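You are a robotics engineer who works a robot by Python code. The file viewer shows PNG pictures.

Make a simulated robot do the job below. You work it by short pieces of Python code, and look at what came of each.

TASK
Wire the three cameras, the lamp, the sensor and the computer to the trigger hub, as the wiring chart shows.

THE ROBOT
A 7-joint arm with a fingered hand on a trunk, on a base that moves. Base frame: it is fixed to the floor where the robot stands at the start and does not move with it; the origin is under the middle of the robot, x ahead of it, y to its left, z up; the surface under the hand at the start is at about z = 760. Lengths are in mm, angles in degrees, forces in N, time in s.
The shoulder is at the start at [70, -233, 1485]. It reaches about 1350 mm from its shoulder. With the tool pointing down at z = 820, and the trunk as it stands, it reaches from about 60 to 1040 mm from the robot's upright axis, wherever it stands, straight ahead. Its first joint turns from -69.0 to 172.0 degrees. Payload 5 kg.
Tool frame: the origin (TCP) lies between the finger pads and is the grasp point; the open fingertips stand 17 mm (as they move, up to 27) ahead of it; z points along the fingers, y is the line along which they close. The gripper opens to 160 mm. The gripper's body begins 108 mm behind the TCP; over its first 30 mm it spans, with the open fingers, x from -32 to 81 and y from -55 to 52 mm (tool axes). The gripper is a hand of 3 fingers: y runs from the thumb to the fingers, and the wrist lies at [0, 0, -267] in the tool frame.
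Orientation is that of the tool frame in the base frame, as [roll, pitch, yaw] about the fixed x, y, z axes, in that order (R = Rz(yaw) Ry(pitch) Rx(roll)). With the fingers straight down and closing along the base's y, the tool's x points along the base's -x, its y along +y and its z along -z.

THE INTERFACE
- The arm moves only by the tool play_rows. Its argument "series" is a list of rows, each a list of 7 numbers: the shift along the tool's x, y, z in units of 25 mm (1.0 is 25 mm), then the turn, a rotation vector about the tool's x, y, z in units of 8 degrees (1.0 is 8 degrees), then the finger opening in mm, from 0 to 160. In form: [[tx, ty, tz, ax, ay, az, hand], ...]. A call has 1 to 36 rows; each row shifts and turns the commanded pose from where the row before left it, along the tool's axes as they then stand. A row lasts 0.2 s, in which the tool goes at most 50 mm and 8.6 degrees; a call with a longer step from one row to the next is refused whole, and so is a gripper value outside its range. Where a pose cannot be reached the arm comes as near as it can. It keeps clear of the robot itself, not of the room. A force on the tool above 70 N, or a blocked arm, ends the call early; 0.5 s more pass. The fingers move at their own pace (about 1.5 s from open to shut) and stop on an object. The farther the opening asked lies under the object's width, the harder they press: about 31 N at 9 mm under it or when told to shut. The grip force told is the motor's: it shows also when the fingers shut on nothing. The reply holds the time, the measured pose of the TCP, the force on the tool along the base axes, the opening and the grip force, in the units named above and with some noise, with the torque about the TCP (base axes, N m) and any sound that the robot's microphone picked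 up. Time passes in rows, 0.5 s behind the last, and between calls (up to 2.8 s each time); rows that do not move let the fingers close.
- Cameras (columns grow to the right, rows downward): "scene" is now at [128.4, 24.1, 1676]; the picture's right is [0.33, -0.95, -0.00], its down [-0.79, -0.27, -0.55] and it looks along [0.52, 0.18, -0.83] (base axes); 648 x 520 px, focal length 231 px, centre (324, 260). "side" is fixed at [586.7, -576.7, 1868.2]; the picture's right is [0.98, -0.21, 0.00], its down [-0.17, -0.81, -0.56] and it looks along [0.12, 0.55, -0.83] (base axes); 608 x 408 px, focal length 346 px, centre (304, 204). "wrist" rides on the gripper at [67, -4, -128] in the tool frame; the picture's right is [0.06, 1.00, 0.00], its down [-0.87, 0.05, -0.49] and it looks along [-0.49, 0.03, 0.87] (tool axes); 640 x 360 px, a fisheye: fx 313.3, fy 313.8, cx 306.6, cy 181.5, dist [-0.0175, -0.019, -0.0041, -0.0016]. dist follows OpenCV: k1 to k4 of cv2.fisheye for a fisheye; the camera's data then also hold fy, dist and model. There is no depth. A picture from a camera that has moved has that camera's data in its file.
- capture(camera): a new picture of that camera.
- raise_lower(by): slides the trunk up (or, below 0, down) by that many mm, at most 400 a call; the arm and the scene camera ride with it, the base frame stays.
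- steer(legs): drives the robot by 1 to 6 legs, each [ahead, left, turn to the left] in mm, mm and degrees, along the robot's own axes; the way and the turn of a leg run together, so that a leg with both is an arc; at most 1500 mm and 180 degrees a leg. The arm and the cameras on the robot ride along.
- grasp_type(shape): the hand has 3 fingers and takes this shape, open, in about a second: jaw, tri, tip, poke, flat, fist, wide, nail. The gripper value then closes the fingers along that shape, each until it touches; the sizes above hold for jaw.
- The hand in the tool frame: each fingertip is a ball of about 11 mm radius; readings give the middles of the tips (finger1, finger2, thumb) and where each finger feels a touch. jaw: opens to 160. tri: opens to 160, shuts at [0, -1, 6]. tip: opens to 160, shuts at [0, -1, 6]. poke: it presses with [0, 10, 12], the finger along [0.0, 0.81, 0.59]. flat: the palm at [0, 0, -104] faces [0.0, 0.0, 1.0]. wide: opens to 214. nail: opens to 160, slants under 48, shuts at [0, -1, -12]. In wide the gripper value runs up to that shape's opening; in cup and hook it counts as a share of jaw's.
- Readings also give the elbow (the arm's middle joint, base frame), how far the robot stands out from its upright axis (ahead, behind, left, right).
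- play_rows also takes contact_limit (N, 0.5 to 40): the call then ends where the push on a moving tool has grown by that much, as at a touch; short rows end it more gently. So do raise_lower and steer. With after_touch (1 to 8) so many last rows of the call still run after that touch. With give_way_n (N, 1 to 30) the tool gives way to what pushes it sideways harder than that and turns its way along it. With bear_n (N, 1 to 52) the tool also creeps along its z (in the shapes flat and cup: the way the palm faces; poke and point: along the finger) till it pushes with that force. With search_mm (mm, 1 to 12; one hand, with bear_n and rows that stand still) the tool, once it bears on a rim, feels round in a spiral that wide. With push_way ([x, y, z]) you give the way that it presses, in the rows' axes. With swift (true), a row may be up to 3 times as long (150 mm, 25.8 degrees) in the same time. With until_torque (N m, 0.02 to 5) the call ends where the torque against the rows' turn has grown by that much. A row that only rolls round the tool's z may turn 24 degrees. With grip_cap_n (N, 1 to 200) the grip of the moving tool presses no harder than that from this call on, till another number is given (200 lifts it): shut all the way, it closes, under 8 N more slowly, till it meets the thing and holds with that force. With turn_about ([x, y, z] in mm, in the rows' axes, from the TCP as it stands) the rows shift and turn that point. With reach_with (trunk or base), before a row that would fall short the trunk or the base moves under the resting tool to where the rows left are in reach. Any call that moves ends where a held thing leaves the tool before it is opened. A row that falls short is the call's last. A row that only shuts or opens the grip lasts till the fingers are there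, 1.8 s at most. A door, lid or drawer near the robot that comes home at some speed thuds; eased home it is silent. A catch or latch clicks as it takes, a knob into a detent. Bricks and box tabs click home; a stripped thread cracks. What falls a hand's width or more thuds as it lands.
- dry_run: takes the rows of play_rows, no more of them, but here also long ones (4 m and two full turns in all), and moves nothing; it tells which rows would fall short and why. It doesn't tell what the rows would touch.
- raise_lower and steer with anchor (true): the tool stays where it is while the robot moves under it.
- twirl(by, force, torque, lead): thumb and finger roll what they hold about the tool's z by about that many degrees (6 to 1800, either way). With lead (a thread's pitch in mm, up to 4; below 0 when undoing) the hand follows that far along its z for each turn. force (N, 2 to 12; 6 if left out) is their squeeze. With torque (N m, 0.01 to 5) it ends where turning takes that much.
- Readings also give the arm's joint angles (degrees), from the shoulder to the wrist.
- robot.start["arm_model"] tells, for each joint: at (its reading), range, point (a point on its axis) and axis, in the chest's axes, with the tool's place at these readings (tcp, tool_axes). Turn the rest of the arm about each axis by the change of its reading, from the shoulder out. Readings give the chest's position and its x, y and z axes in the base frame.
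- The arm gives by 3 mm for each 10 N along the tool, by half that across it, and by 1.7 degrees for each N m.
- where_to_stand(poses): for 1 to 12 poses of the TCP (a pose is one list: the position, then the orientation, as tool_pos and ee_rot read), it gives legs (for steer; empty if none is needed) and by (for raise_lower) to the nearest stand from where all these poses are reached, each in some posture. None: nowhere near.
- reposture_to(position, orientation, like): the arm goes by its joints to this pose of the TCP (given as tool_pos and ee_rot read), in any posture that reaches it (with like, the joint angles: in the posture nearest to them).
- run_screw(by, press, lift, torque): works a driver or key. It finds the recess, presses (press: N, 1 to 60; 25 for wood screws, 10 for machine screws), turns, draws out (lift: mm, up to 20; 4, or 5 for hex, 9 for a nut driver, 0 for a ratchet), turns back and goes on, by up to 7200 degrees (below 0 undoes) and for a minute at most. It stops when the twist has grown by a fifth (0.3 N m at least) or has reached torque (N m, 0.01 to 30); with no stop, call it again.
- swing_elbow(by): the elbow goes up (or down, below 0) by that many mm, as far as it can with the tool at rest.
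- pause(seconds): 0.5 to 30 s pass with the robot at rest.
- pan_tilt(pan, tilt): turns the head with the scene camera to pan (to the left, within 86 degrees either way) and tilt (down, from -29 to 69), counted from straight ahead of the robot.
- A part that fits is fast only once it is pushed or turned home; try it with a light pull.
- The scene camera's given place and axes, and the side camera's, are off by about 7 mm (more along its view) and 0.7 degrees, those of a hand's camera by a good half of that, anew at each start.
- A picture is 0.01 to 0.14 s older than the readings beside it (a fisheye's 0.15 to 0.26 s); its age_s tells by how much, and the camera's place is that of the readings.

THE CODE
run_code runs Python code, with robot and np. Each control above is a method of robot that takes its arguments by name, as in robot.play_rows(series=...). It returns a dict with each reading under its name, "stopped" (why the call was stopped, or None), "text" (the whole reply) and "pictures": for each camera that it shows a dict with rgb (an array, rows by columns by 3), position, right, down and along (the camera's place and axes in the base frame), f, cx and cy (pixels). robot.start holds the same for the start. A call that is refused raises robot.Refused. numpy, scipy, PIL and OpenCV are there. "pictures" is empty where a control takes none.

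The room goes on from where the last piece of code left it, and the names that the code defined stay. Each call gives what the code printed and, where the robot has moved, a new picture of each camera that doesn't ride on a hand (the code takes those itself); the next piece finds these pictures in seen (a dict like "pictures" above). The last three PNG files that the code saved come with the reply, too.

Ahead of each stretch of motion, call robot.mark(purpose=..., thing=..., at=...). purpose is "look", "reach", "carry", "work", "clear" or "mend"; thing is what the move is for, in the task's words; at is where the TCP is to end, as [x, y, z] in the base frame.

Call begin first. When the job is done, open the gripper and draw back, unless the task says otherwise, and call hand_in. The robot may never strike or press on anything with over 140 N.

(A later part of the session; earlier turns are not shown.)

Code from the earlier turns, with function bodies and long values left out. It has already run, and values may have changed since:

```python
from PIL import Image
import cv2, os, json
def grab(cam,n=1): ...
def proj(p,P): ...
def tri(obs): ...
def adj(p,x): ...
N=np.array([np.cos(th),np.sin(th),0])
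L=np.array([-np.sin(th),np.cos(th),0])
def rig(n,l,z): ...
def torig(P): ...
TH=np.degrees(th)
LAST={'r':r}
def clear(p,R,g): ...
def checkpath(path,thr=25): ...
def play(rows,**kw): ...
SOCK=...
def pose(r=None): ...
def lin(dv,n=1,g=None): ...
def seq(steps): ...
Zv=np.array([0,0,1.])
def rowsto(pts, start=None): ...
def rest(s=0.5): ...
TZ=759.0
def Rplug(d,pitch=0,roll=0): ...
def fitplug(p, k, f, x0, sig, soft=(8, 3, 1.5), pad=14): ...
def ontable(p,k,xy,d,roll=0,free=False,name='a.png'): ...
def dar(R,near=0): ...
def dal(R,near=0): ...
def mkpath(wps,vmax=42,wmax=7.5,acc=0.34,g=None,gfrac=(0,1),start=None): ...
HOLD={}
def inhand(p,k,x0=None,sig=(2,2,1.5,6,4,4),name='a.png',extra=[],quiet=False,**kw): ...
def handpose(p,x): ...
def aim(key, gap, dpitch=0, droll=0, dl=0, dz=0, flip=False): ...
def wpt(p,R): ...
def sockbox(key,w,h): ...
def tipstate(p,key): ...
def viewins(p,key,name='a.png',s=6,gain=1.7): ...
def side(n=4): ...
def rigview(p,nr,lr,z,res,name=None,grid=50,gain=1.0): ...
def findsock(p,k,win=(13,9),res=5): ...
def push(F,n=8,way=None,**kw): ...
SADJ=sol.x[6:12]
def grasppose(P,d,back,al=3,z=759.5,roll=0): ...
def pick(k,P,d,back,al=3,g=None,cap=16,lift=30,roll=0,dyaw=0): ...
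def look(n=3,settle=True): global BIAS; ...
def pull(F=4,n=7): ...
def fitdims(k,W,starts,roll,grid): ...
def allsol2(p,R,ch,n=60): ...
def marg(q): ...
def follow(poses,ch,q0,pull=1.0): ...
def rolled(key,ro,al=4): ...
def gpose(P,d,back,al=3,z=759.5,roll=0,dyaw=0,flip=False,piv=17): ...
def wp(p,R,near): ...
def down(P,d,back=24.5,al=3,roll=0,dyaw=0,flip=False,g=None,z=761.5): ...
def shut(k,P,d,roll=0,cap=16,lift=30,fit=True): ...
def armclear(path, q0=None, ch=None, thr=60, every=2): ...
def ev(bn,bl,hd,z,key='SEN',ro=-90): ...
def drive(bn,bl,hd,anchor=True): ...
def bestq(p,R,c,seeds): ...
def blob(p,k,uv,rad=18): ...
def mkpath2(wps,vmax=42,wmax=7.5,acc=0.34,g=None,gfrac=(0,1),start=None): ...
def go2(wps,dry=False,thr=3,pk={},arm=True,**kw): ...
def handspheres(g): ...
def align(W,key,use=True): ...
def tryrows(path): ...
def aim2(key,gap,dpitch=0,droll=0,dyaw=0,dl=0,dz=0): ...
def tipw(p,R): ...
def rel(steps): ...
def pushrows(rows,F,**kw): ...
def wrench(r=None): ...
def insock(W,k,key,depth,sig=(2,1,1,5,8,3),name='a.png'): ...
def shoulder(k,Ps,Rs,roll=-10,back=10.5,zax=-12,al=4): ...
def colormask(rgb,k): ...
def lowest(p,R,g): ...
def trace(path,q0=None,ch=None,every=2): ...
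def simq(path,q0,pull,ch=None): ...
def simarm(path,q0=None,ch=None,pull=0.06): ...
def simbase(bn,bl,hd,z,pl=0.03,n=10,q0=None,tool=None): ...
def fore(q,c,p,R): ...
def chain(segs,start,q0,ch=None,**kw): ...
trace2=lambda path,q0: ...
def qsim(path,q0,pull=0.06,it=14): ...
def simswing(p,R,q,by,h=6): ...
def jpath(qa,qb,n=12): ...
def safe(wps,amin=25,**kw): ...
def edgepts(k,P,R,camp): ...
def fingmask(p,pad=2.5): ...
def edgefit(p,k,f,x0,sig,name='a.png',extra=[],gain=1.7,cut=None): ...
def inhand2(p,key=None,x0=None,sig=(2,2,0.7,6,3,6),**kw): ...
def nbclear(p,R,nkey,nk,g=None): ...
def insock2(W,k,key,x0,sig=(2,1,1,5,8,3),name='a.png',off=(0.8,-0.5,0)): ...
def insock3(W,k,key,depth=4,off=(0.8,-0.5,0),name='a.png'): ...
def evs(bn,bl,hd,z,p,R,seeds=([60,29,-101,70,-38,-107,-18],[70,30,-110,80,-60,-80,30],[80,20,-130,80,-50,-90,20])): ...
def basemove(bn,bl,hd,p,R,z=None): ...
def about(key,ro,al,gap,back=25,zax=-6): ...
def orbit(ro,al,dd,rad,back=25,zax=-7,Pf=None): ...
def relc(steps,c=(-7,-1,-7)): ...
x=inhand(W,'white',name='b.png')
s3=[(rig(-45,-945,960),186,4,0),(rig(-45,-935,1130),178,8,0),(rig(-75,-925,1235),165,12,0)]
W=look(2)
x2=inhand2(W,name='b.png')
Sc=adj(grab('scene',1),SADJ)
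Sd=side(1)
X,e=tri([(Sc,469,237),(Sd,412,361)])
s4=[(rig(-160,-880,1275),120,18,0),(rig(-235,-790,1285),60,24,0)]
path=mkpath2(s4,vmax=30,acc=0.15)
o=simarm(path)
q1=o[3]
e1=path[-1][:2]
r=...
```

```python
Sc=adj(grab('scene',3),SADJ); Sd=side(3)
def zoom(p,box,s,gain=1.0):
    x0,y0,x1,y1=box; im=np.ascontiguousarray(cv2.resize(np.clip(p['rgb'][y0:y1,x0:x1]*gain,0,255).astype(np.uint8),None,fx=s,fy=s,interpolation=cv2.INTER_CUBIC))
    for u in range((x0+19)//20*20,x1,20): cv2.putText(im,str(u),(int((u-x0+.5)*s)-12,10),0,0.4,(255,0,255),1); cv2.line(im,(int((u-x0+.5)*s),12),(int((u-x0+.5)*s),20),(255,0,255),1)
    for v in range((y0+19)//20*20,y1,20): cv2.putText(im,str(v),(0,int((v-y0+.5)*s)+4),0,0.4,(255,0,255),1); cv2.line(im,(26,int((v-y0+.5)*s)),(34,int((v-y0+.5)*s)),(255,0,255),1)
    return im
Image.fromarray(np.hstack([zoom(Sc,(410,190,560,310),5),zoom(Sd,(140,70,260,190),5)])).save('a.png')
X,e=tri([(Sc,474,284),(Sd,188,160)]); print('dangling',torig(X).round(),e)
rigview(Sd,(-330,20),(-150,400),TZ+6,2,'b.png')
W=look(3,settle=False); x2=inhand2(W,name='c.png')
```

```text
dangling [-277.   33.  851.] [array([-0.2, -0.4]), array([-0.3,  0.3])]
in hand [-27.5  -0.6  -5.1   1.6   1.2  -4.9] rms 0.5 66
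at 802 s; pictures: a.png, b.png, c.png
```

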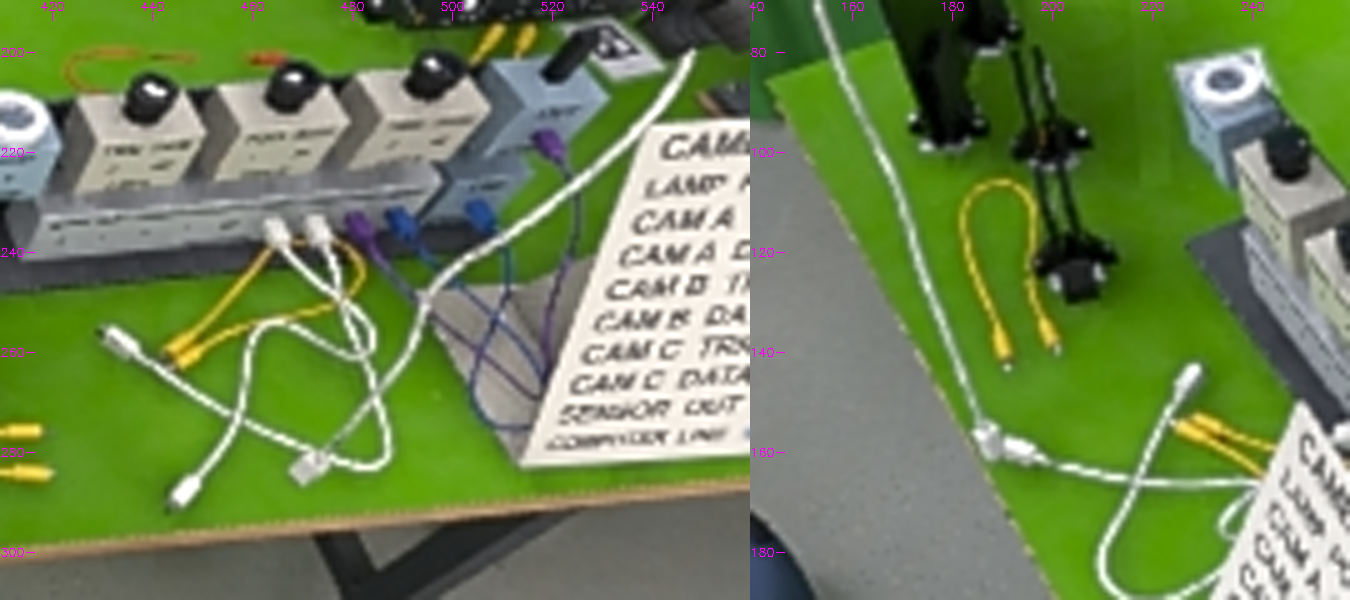

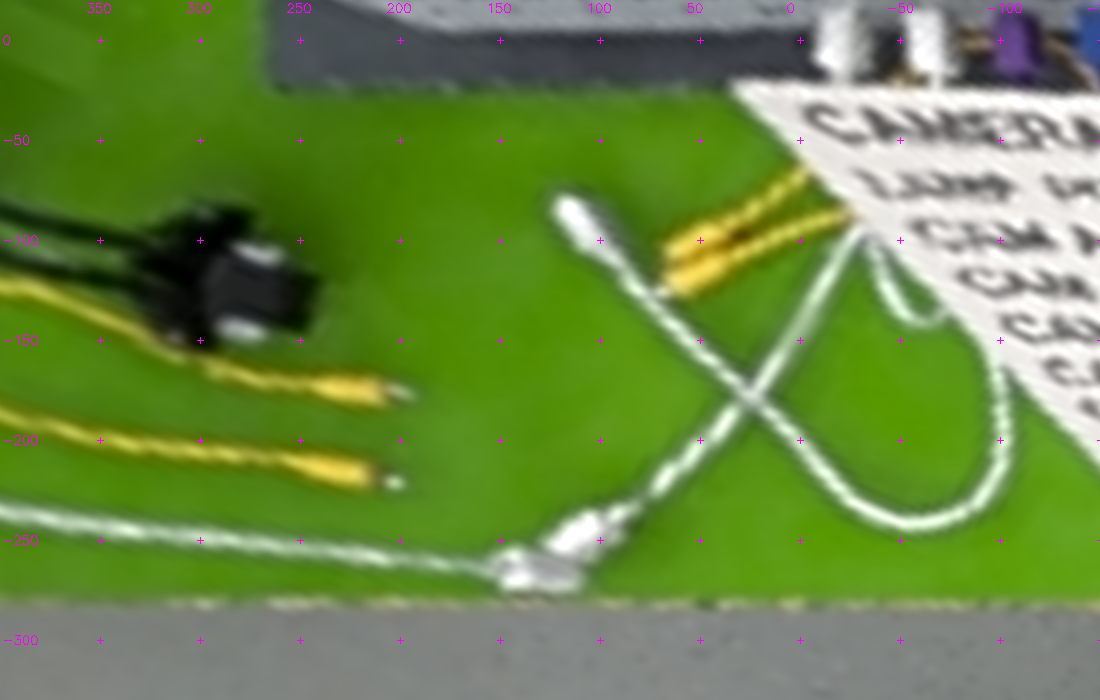

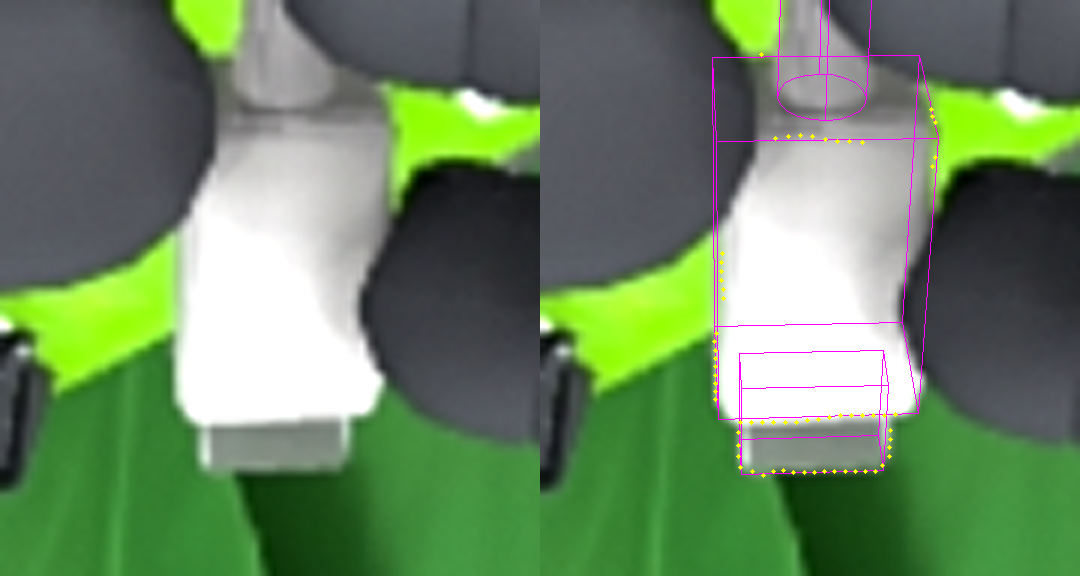

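```python
HOLD['x']=np.array([-27.4,-0.4,-4.9,2.2,2.3,-4.0])
r=safe([(rig(-135,200,1238),58,23,0)],vmax=22,acc=0.1)
r=rest(1.5)
Sc=adj(grab('scene',2),SADJ); Sd=side(2)
Image.fromarray(np.hstack([zoom(Sc,(380,190,530,310),5),zoom(Sd,(150,70,270,190),5)])).save('a.png')
g=rig(-176,140,805); print(proj(Sc,g),proj(Sd,g))
```

```text
arm ('plate', 457, 0.0, array([ 107.,   51., -103.,  111.,  -63.,   10.,    2.]), array([-626.,  -85., 1586.]))
t805.4 pos[ 415.   587.8 1236.5] rig[-135.1  200.4 1236.5] d58.1 al22.9 roll-0.3 F(n,l,z)[-0.6 -0.1  0.5] M[0.0, -0.04, 0.0] w4.0 ff15.7 q[ 112   50 -110  112  -59   11    3] el[  44  163 1623] 
   > touch: [[10.3, 0.5, -6.9], [-14.2, 7.6, -12.1], [-0.1, -9.2, -10.4]]
   > joints allow a turn about the tool's z of: [170.0, -180.0]
t807.3 pos[ 415.   587.8 1236.5] rig[-135.1  200.4 1236.5] d58.1 al22.9 roll-0.3 F(n,l,z)[-0.7  0.8  0.3] M[-0.02, -0.01, 0.0] w4.0 ff14.8 q[ 112   50 -110  112  -59   11    3] el[  44  163 1623] 
   > mean force: [-0.39, 0.28, -0.1]
   > touch: [[10.1, 2.0, -8.0], [-15.6, 8.1, -12.7], [-0.1, -9.1, -10.4]]
[433.76666375 270.27377395] [204.18984604 141.52045435]
at 809 s; pictures: scene, side, a.png
```

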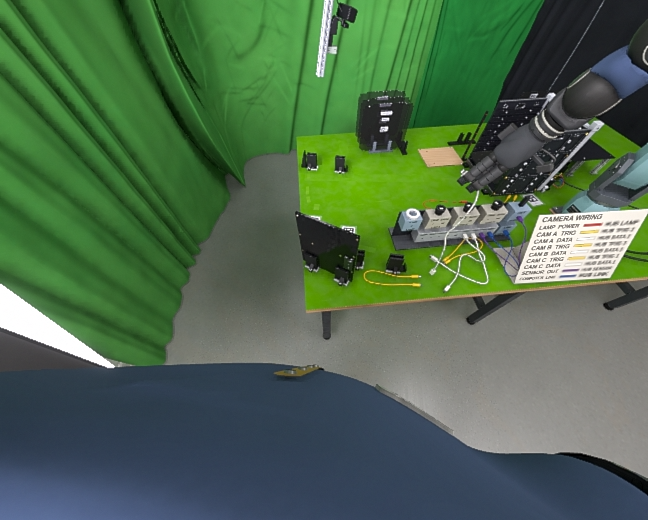

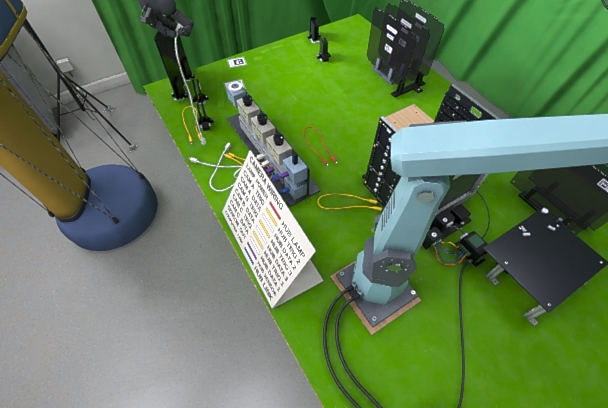

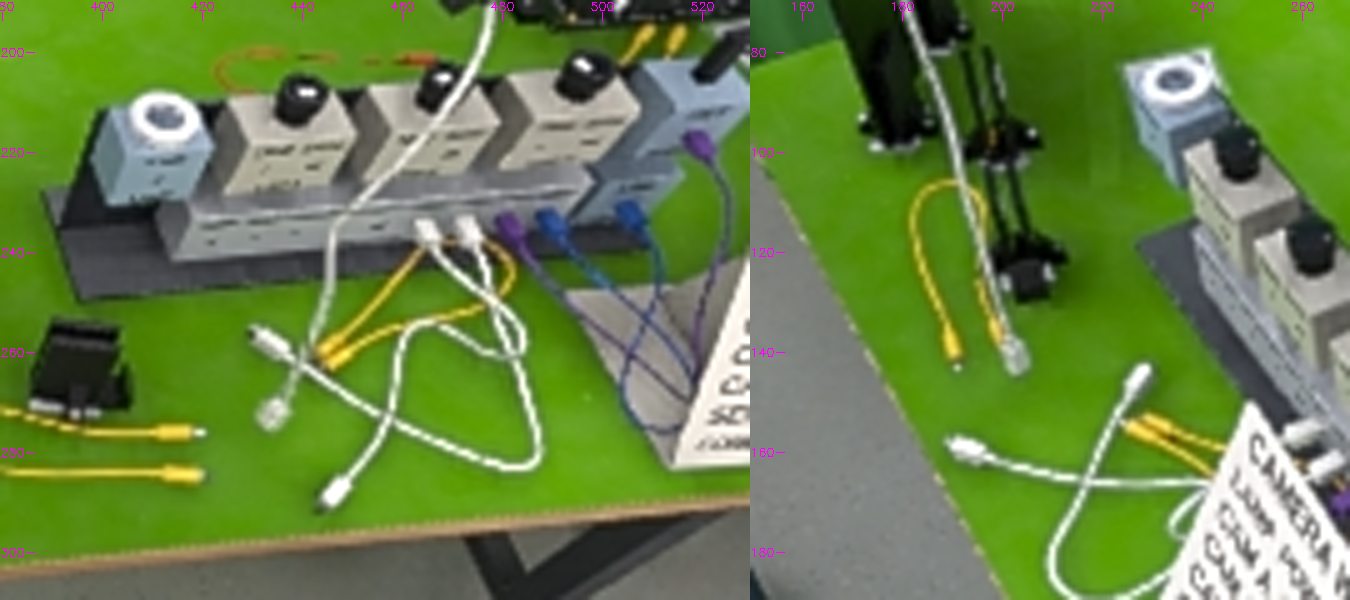

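```python
wps=[(rig(-133,195,1208),58,22,0),(rig(-140,125,1135),56,20,0),(rig(-160,25,1020),48,15,0),(rig(-135,-25,900),28,8,0),aim2('hD1',24,dz=8,dyaw=-4)]
r=safe(wps,vmax=30,acc=0.25)
W=look(4)
Image.fromarray(np.clip(W['rgb']*1.3,0,255).astype(np.uint8)).resize((1280,720),Image.BICUBIC).save('b.png')
x2=inhand2(W,'hD1',name='a.png'); print(findsock(W,'hD1'))
Sd=side(2); rigview(Sd,(-330,20),(-150,400),TZ+6,2,'c.png')
```

```text
arm ('lens', 88, 0.0, array([  75.,   31., -104.,   54.,  -63.,    6.,    7.]), array([-463.,    9., 1348.]))
t814.2 pos[557.8 410.7 811.5] rig[-61.6 -14.9 811.5] d13.6 al2.0 roll4.2 F(n,l,z)[-0.1 -1.2 -0.3] M[-0.02, -0.02, -0.01] w3.7 ff10.4 q[  82   31 -118   59  -55   12   15] el[ 180  299 1388] 
   > touch: [[9.8, 0.5, -6.9], [-14.8, 8.5, -10.4], [0.2, -9.8, -10.0]]
   > joints allow a turn about the tool's z of: [180.0, -200.0]
in hand [-28.   -1.   -5.1   1.7  -1.7  -7.7] rms 0.32 50
(array([301.53674261, 266.93153385]), (0.36, 0.38), (13.4, 5.8))
at 815 s; pictures: scene, side, b.png, a.png, c.png
```

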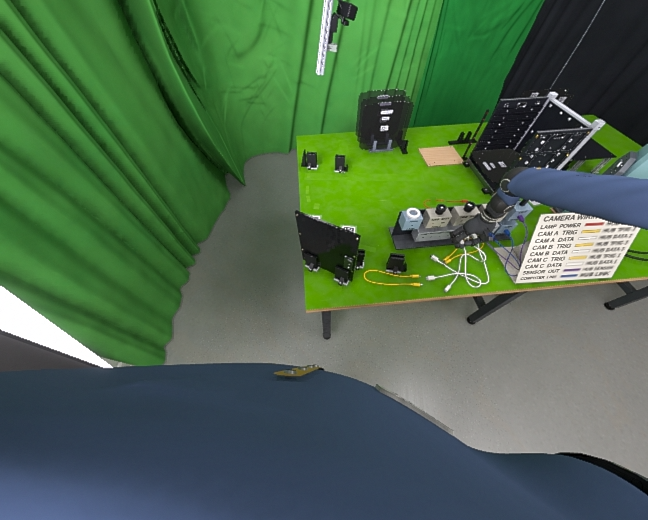

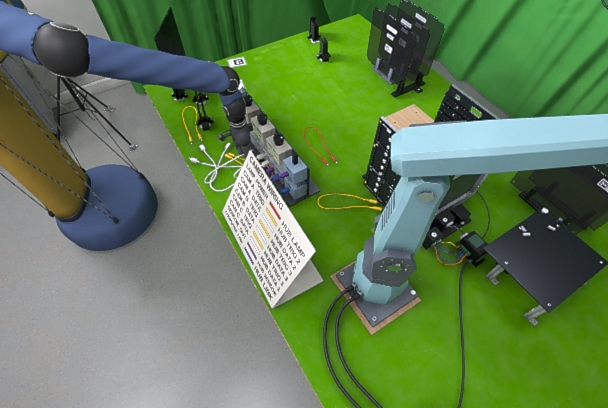

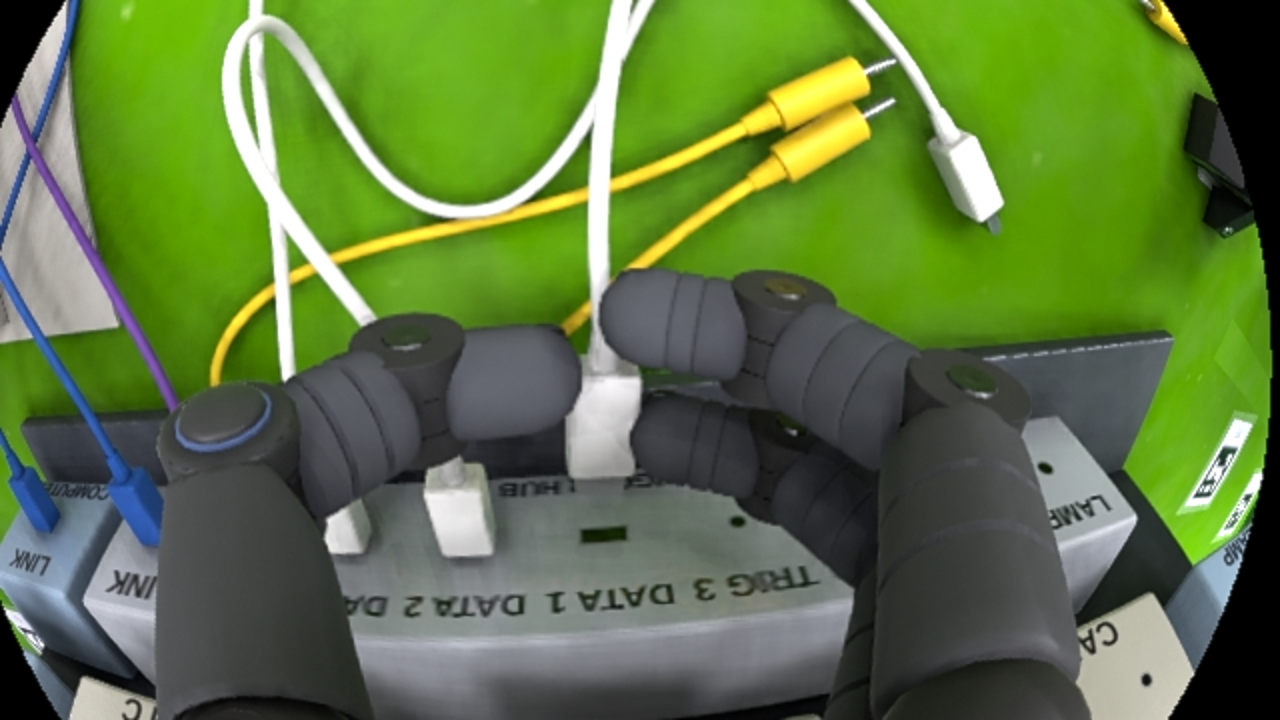

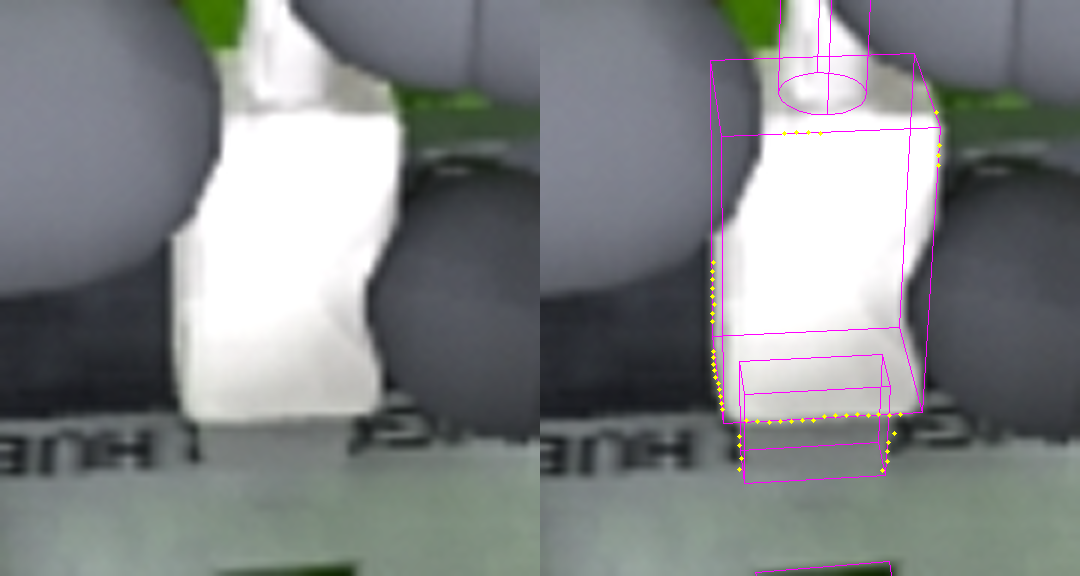

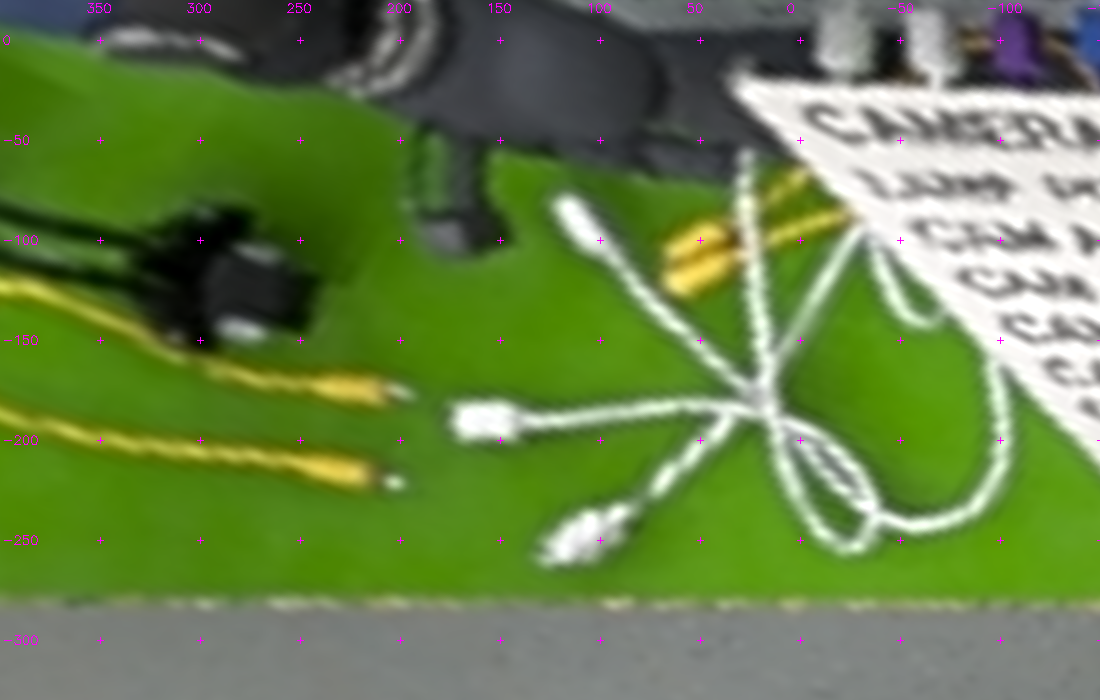

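```python
HOLD['x']=np.array([-27.9,-0.9,-5.0,1.7,-0.5,-5.5])
pa,Ra=aim2('hD1',4,dpitch=3,droll=-4,dyaw=-4,dl=0.2,dz=0.5); print(np.round(dar(Ra,20),1),{k:round(v) for k,v in clear(pa,Ra,4).items() if v<30})
r=play(rowsto([(pa-N*6+Zv*1.5,Ra,None,2),(pa,Ra,None,2)]))
W=look(4); x2=inhand2(W,'hD1',name='a.png'); print(findsock(W,'hD1')); tipstate(W,'hD1'); wrench(); print(LAST['r']['touch'])
Image.fromarray(np.clip(W['rgb']*1.3,0,255).astype(np.uint8)).resize((1280,720),Image.BICUBIC).save('b.png')
```

```text
[14.4  2.5  1.6] {'rig': 9, 'lens': 21}
t815.8 pos[576.3 417.3 801.9] rig[-41.9 -15.  801.9] d14.3 al2.5 roll1.9 F(n,l,z)[0.2 0.7 0.4] M[0.0, 0.02, -0.02] w3.7 ff10.5 q[  81   28 -119   56  -54   12   15] el[ 195  327 1385] 
   > touch: [[10.2, 1.1, -6.4], [-14.9, 8.2, -10.7], [0.5, -8.8, -9.9]]
   > joints allow a turn about the tool's z of: [180.0, -200.0]
in hand [-27.1  -1.   -5.5   1.7  -2.8  -7.5] rms 0.64 66
(array([300.74900338, 250.8620087 ]), (0.18, 0.84), (13.4, 6.2))
tip n -4.0 dl -0.5 dz 0.7  yaw/pitch/roll [-4.3 -3.  -3.7]
F nlz [-0.8  0.  -0.2] M nlz [-0.02 -0.02 -0.01]
[[10.4, 0.8, -6.6], [-15.7, 8.2, -10.6], [0.4, -9.1, -10.2]]
at 816 s; pictures: scene, side, a.png, b.png
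```

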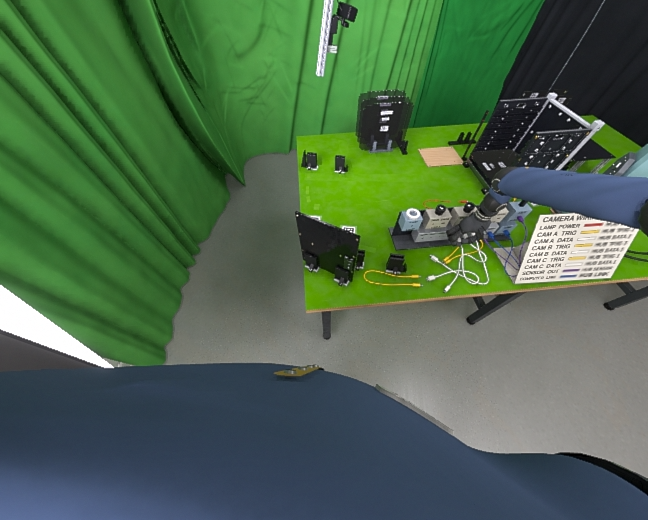

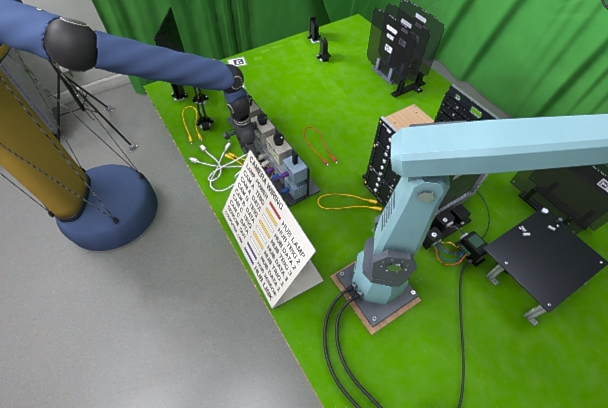

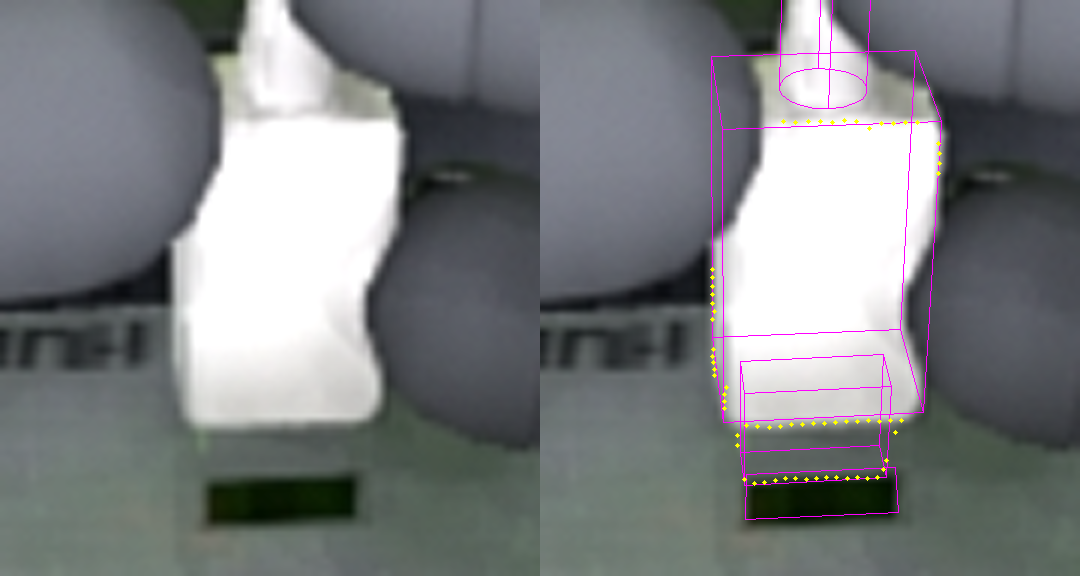

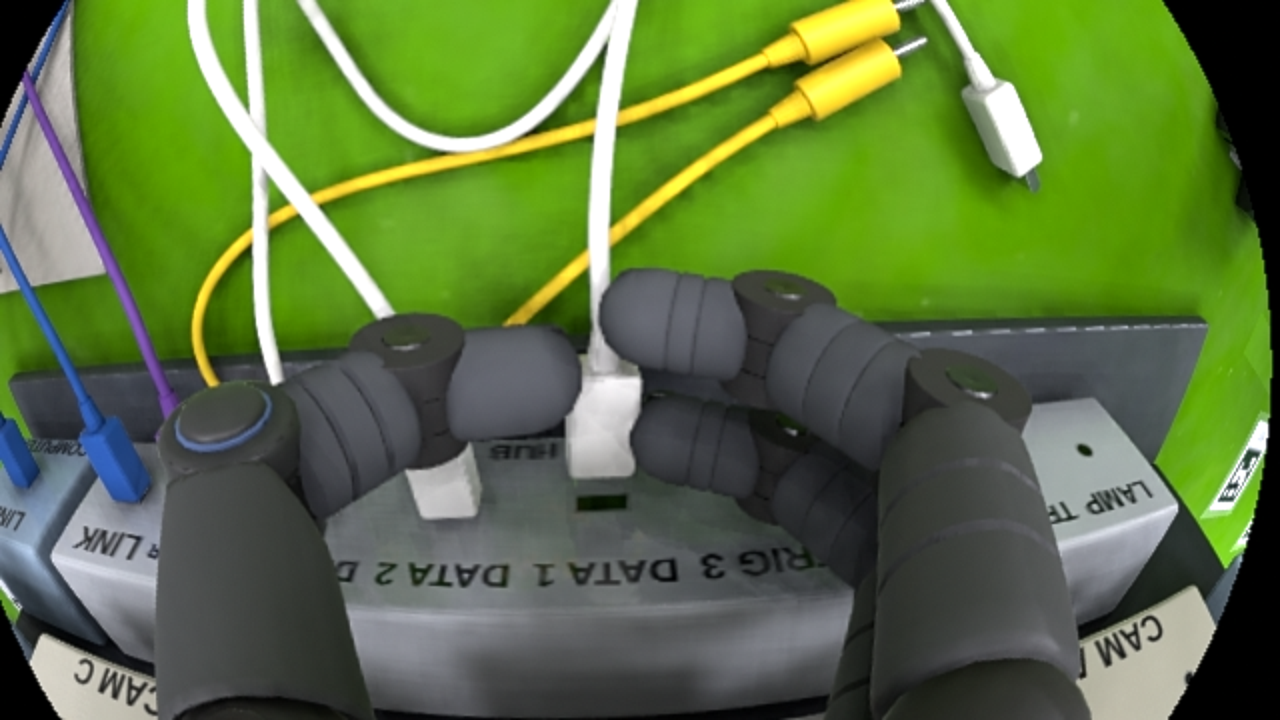

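```python
robot.mark(purpose='work',thing='white cable plug into hub DATA 1',at=[float(v) for v in rig(-27,-16,802)])
r=play(seq([(N*3.5+L*0.6-Zv*0.3,2,None)]))
r=push(7,5); wrench()
W=look(3); x2=inhand2(W,'hD1',name='a.png',cut=0.5); tipstate(W,'hD1'); print(LAST['r']['touch'])
```

```text
t817.2 pos[581.9 420.5 804. ] rig[-35.5 -13.9 804. ] d14.3 al2.5 roll1.8 F(n,l,z)[-0.5  0.7  0.9] M[-0.06, 0.0, -0.03] w3.7 ff10.0 q[  81   28 -119   55  -55   12   15] el[ 199  327 1384] 
   > touch: [[10.4, 1.6, -6.9], [-15.9, 7.9, -11.1], [0.0, -8.7, -10.2]]
   > joints allow a turn about the tool's z of: [180.0, -200.0]
t818.8 pos[584.5 421.2 804.5] rig[-32.8 -14.1 804.5] d14.2 al2.5 roll1.8 F(n,l,z)[-4.6 -0.3  1.4] M[-0.08, -0.03, -0.1] w3.6 ff14.8 q[  81   27 -119   54  -55   13   15] el[ 201  332 1381] 
   > mean force: [-2.87, -0.74, 0.82]
   > touch: [[10.0, 0.9, -7.4], [-14.8, 7.7, -11.4], [-0.8, -8.9, -9.6]]
   > joints allow a turn about the tool's z of: [180.0, -200.0]
F nlz [-2.9  0.3  0.8] M nlz [-0.09 -0.   -0.1 ]
in hand [-27.7  -0.9  -5.    1.9  -3.1  -8.1] rms 0.4 46
tip n 2.4 dl 0.4 dz -0.0  yaw/pitch/roll [-4.4 -3.1 -4. ]
[[10.1, 0.7, -6.8], [-14.2, 7.3, -11.7], [-0.2, -9.1, -9.4]]
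at 820 s; pictures: scene, side, a.png
```

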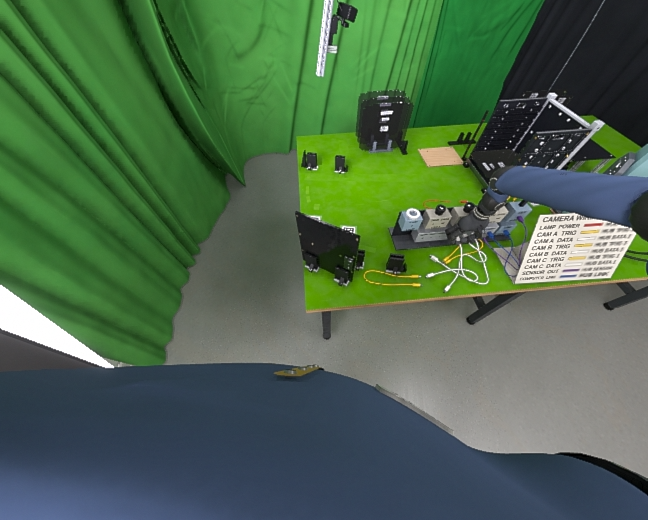

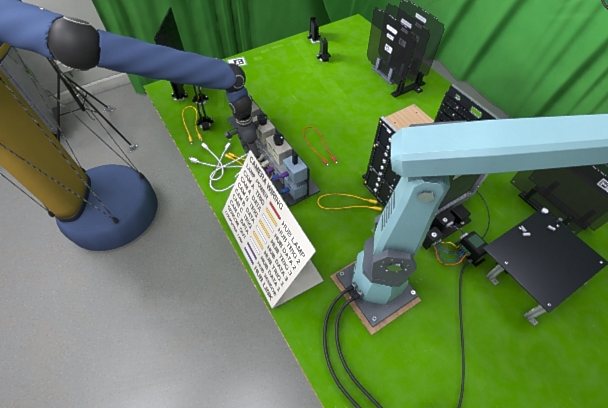

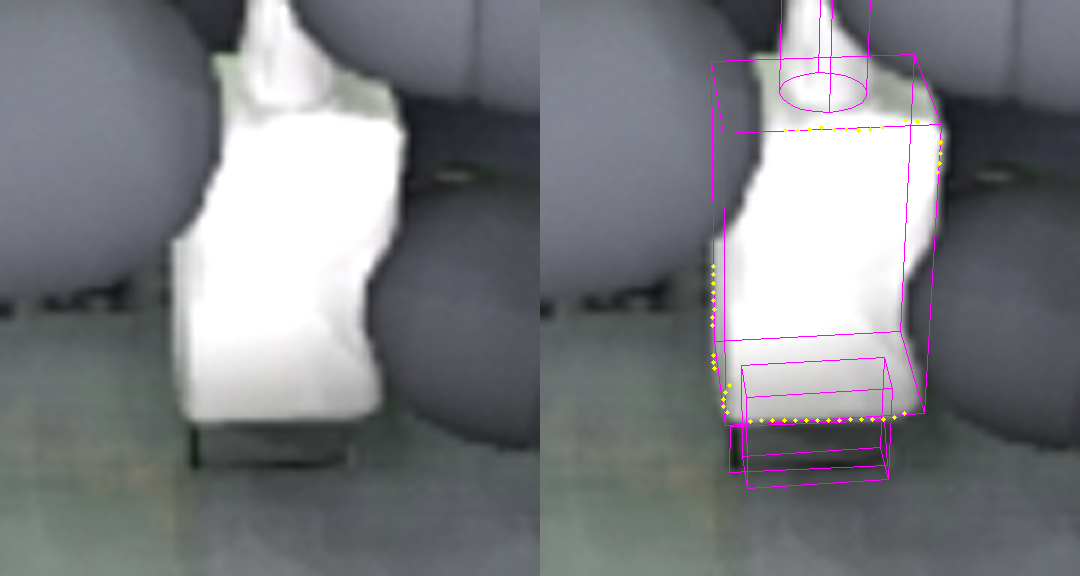

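```python
r=pushrows(seq([(-L*0.5+Zv*0.3,2,None),(0*Zv,7,None)]),16); wrench()
W=look(3,settle=False); x2=inhand2(W,'hD1',name='a.png',cut=0.5); tipstate(W,'hD1'); print(LAST['r']['touch'])
Image.fromarray(np.clip(W['rgb']*1.3,0,255).astype(np.uint8)).resize((1280,720),Image.BICUBIC).save('b.png')
```

```text
t822.1 pos[583.3 420.2 802.3] rig[-34.4 -14.7 802.3] d14.0 al2.4 roll1.7 F(n,l,z)[-16.5   0.5   1.3] M[0.0, -0.16, -0.15] w3.7 ff15.2 q[  80   27 -119   53  -55   13   15] el[ 201  336 1382] 
   > mean force: [-15.93, -3.66, 2.57]
   > touch: [[11.0, 1.7, -7.1], [-15.4, 8.1, -10.7], [-2.1, -14.3, -10.3]]
   > joints allow a turn about the tool's z of: [180.0, -200.0]
F nlz [-16.2   2.    2.6] M nlz [-0.05 -0.15 -0.15]
in hand [-27.5  -0.5  -5.1   2.2  -6.3  -5.3] rms 0.31 51
tip n 4.2 dl -0.6 dz 0.7  yaw/pitch/roll [-4.6 -3.  -3.8]
[[11.0, 1.7, -7.1], [-15.4, 8.1, -10.7], [-2.1, -14.3, -10.3]]
at 822 s; pictures: scene, side, a.png, b.png
```

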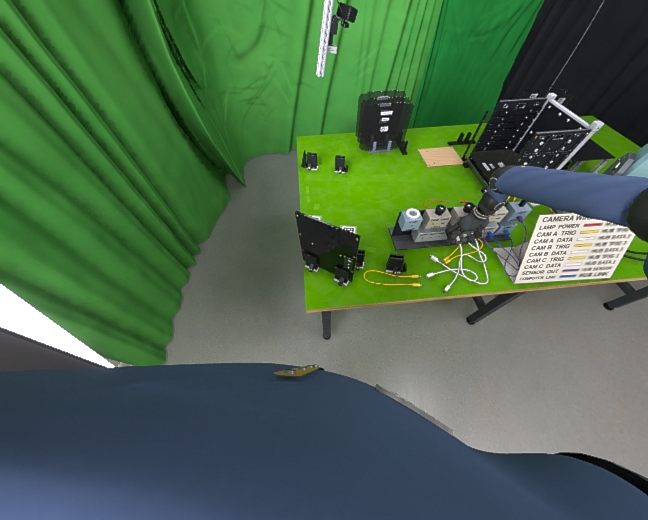

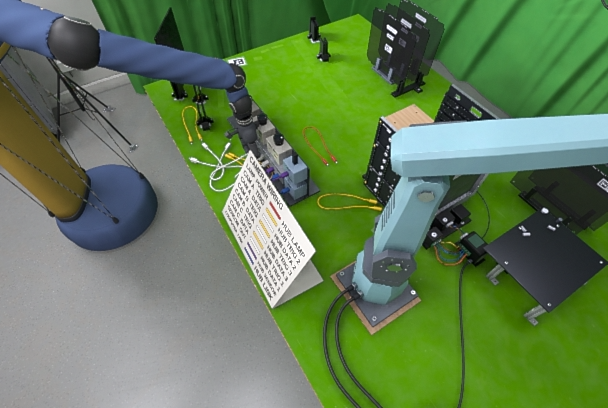

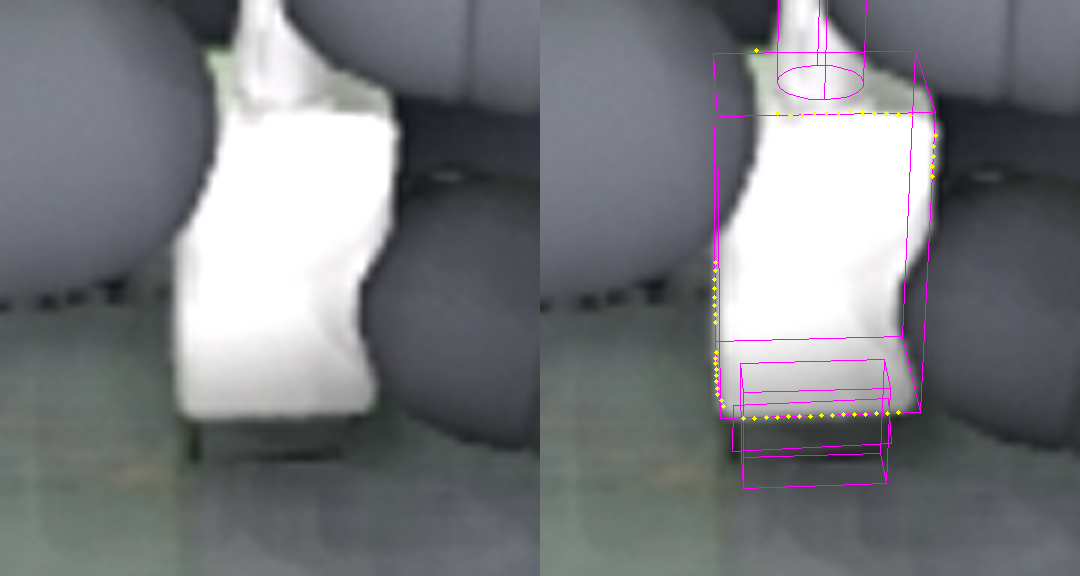

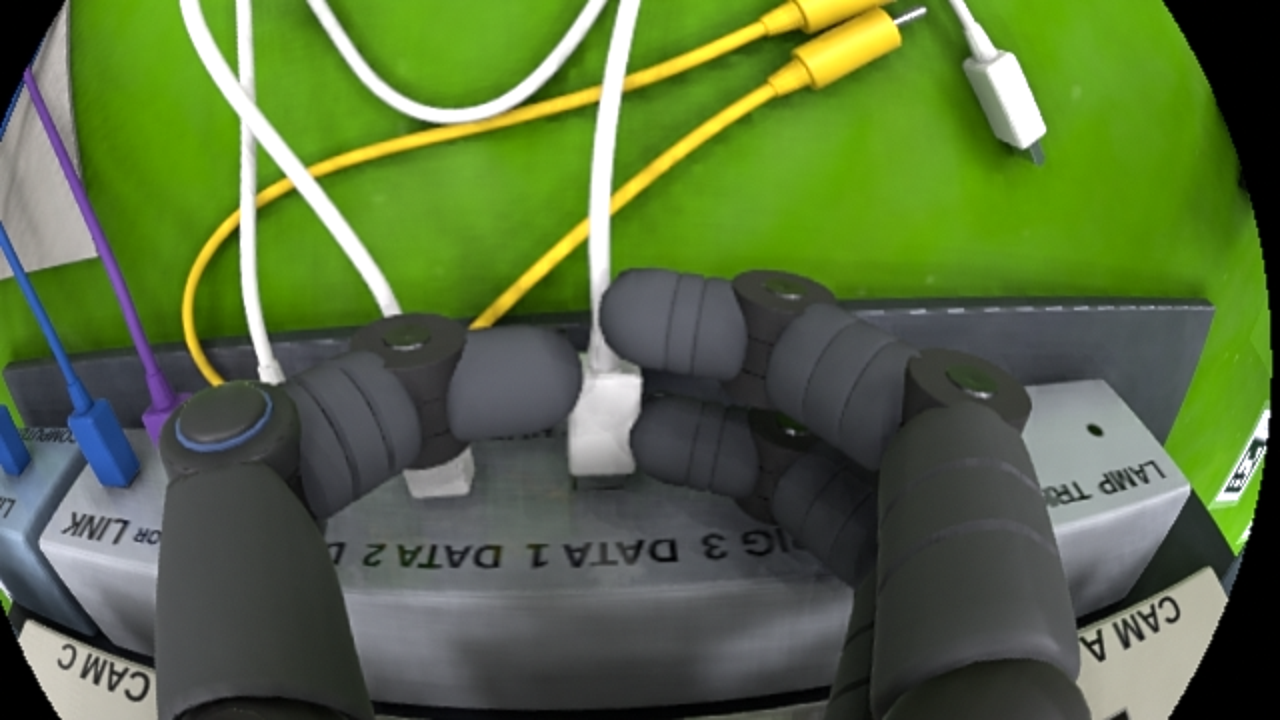

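```python
r=pushrows(seq([(Zv*3.0,3,None)]),9); wrench()
r=pushrows(lin([0,0,0],8),17); wrench()
W=look(3,settle=False); x2=inhand2(W,'hD1',name='a.png',cut=0.5); tipstate(W,'hD1'); print(LAST['r']['touch'])
xs,Ps,Rs=insock3(W,'white','hD1',depth=5,off=(0.8,0,0.5),name='b.png')
```

```text
t823.0 pos[585.6 419.5 806.1] rig[-32.4 -16.1 806.1] d14.3 al2.3 roll1.9 F(n,l,z)[-7.6  0.3 -1.2] M[0.02, 0.06, 0.01] w3.6 ff14.9 q[  81   27 -119   54  -55   13   15] el[ 200  334 1386] 
   > touch: [[11.4, 1.1, -7.2], [-15.3, 8.2, -9.7], [0.1, -8.4, -9.9]]
   > joints allow a turn about the tool's z of: [180.0, -200.0]
F nlz [-7.6  0.3 -1.2] M nlz [0.04 0.05 0.01]
t824.8 pos[586.7 420.7 806.5] rig[-31.  -15.3 806.5] d14.1 al2.3 roll2.0 F(n,l,z)[-16.4   1.1   1.8] M[0.0, -0.03, -0.16] w3.6 ff14.6 q[  81   27 -119   53  -55   13   14] el[ 202  337 1382] 
   > mean force: [-14.34, -3.27, 0.68]
   > touch: [[11.9, 1.2, -7.8], [-16.1, 8.2, -10.2], [-1.2, -13.2, -11.1]]
   > joints allow a turn about the tool's z of: [180.0, -200.0]
F nlz [-14.6   1.8   0.7] M nlz [-0.01 -0.03 -0.16]
in hand [-25.8  -0.5  -4.8   2.3  -0.7  -2.3] rms 0.31 49
tip n 5.8 dl -0.2 dz 2.2  yaw/pitch/roll [-4.5 -3.  -3.8]
[[11.9, 1.2, -7.8], [-16.1, 8.2, -10.2], [-1.2, -13.2, -11.1]]
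in socket depth,dl,dz,yaw,pitch,roll [ 4.2  0.6  0.1 -4.7 -4.6 -0.4] 0.25 49
front in tool [-27.   -0.6  -3.4] rear [-0.8 -1.3 -2.5]
at 825 s; pictures: scene, side, a.png, b.png
```

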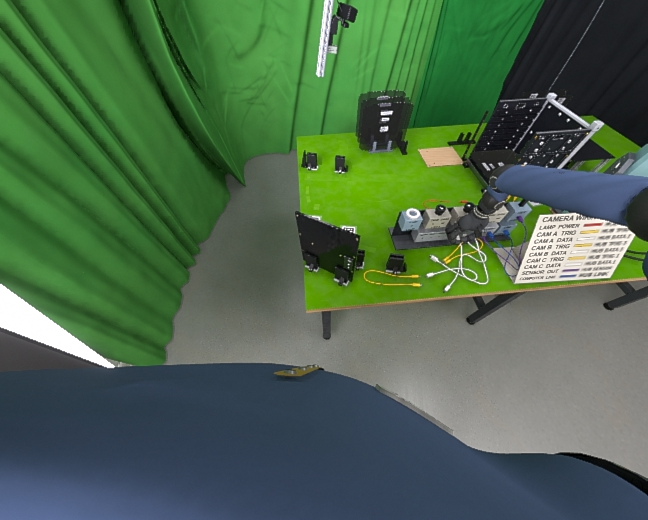

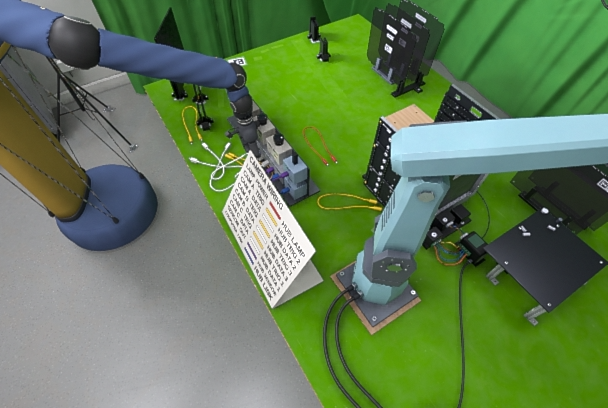

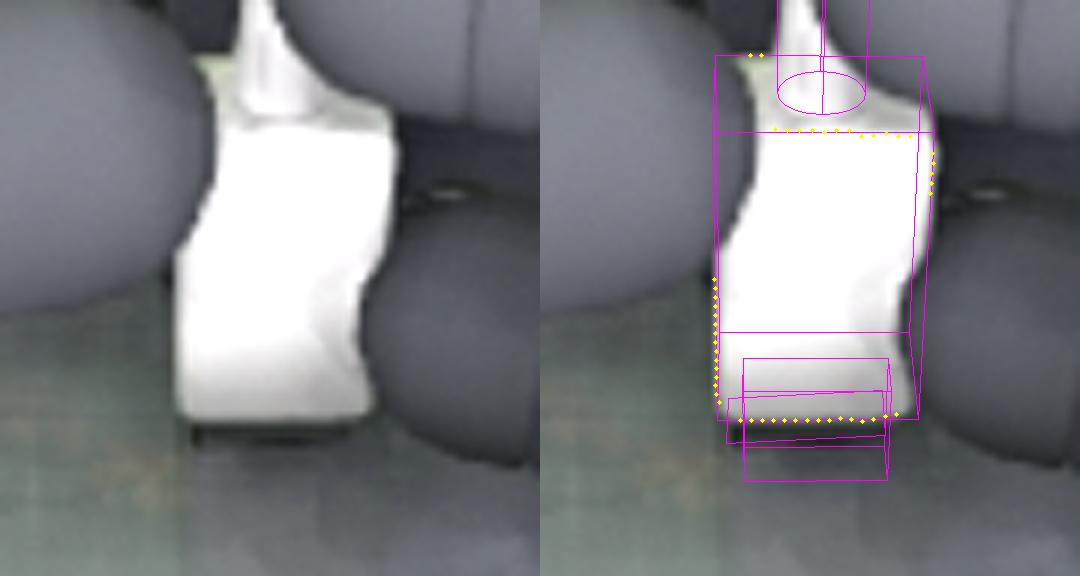

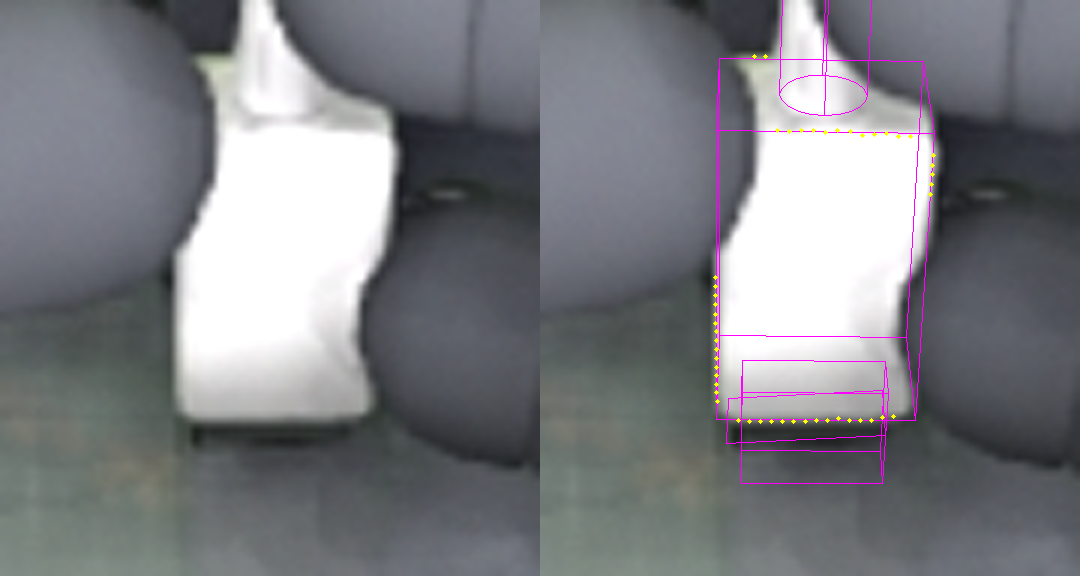

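```python
Ps=rig(0.8,SOCK['hD1'][0],SOCK['hD1'][1]+0.3)-N*(9.6-4.3); Rs=Rplug(TH-2,-3,0)
ps,Rsh=shoulder('white',Ps,Rs,roll=-11.5); print(torig(ps).round(1))
p,R=pose()
r=play(rowsto([(p-N*1.5,R,8,1),(p-N*2,R,19,1),((p+ps)/2+Zv*1.5,Rsh,19,2),(ps,Rsh,17,1)]))
W=look(3); xs,Ps2,Rs2=insock3(W,'white','hD1',depth=4.3,off=(0.8,0,0.5),name='a.png'); wrench(); print(LAST['r'].get('touch'))
Image.fromarray(np.clip(W['rgb']*1.3,0,255).astype(np.uint8)).resize((1280,720),Image.BICUBIC).save('b.png')
```

```text
[-40.4 -20.2 796. ]
t826.7 pos[586.  414.8 796.7] rig[-33.7 -20.7 796.7] d20.4 al3.8 roll-11.8 F(n,l,z)[-0.5  0.4  0.2] M[0.0, 0.0, 0.0] w17.8 ff0.1 q[  82   26 -123   61  -54   -2   15] el[ 206  341 1393] 
   > joints allow a turn about the tool's z of: [360.0, -200.0]
in socket depth,dl,dz,yaw,pitch,roll [ 4.8 -0.2  0.  -5.4 -5.1 -0.1] 0.24 100
front in tool [-32.2  -1.9  -9.1] rear [-6.1  1.1 -9.1]
F nlz [ 0.  -0.  -0.3] M nlz [-0.01 -0.02  0.02]
None
at 827 s; pictures: scene, side, a.png, b.png
```

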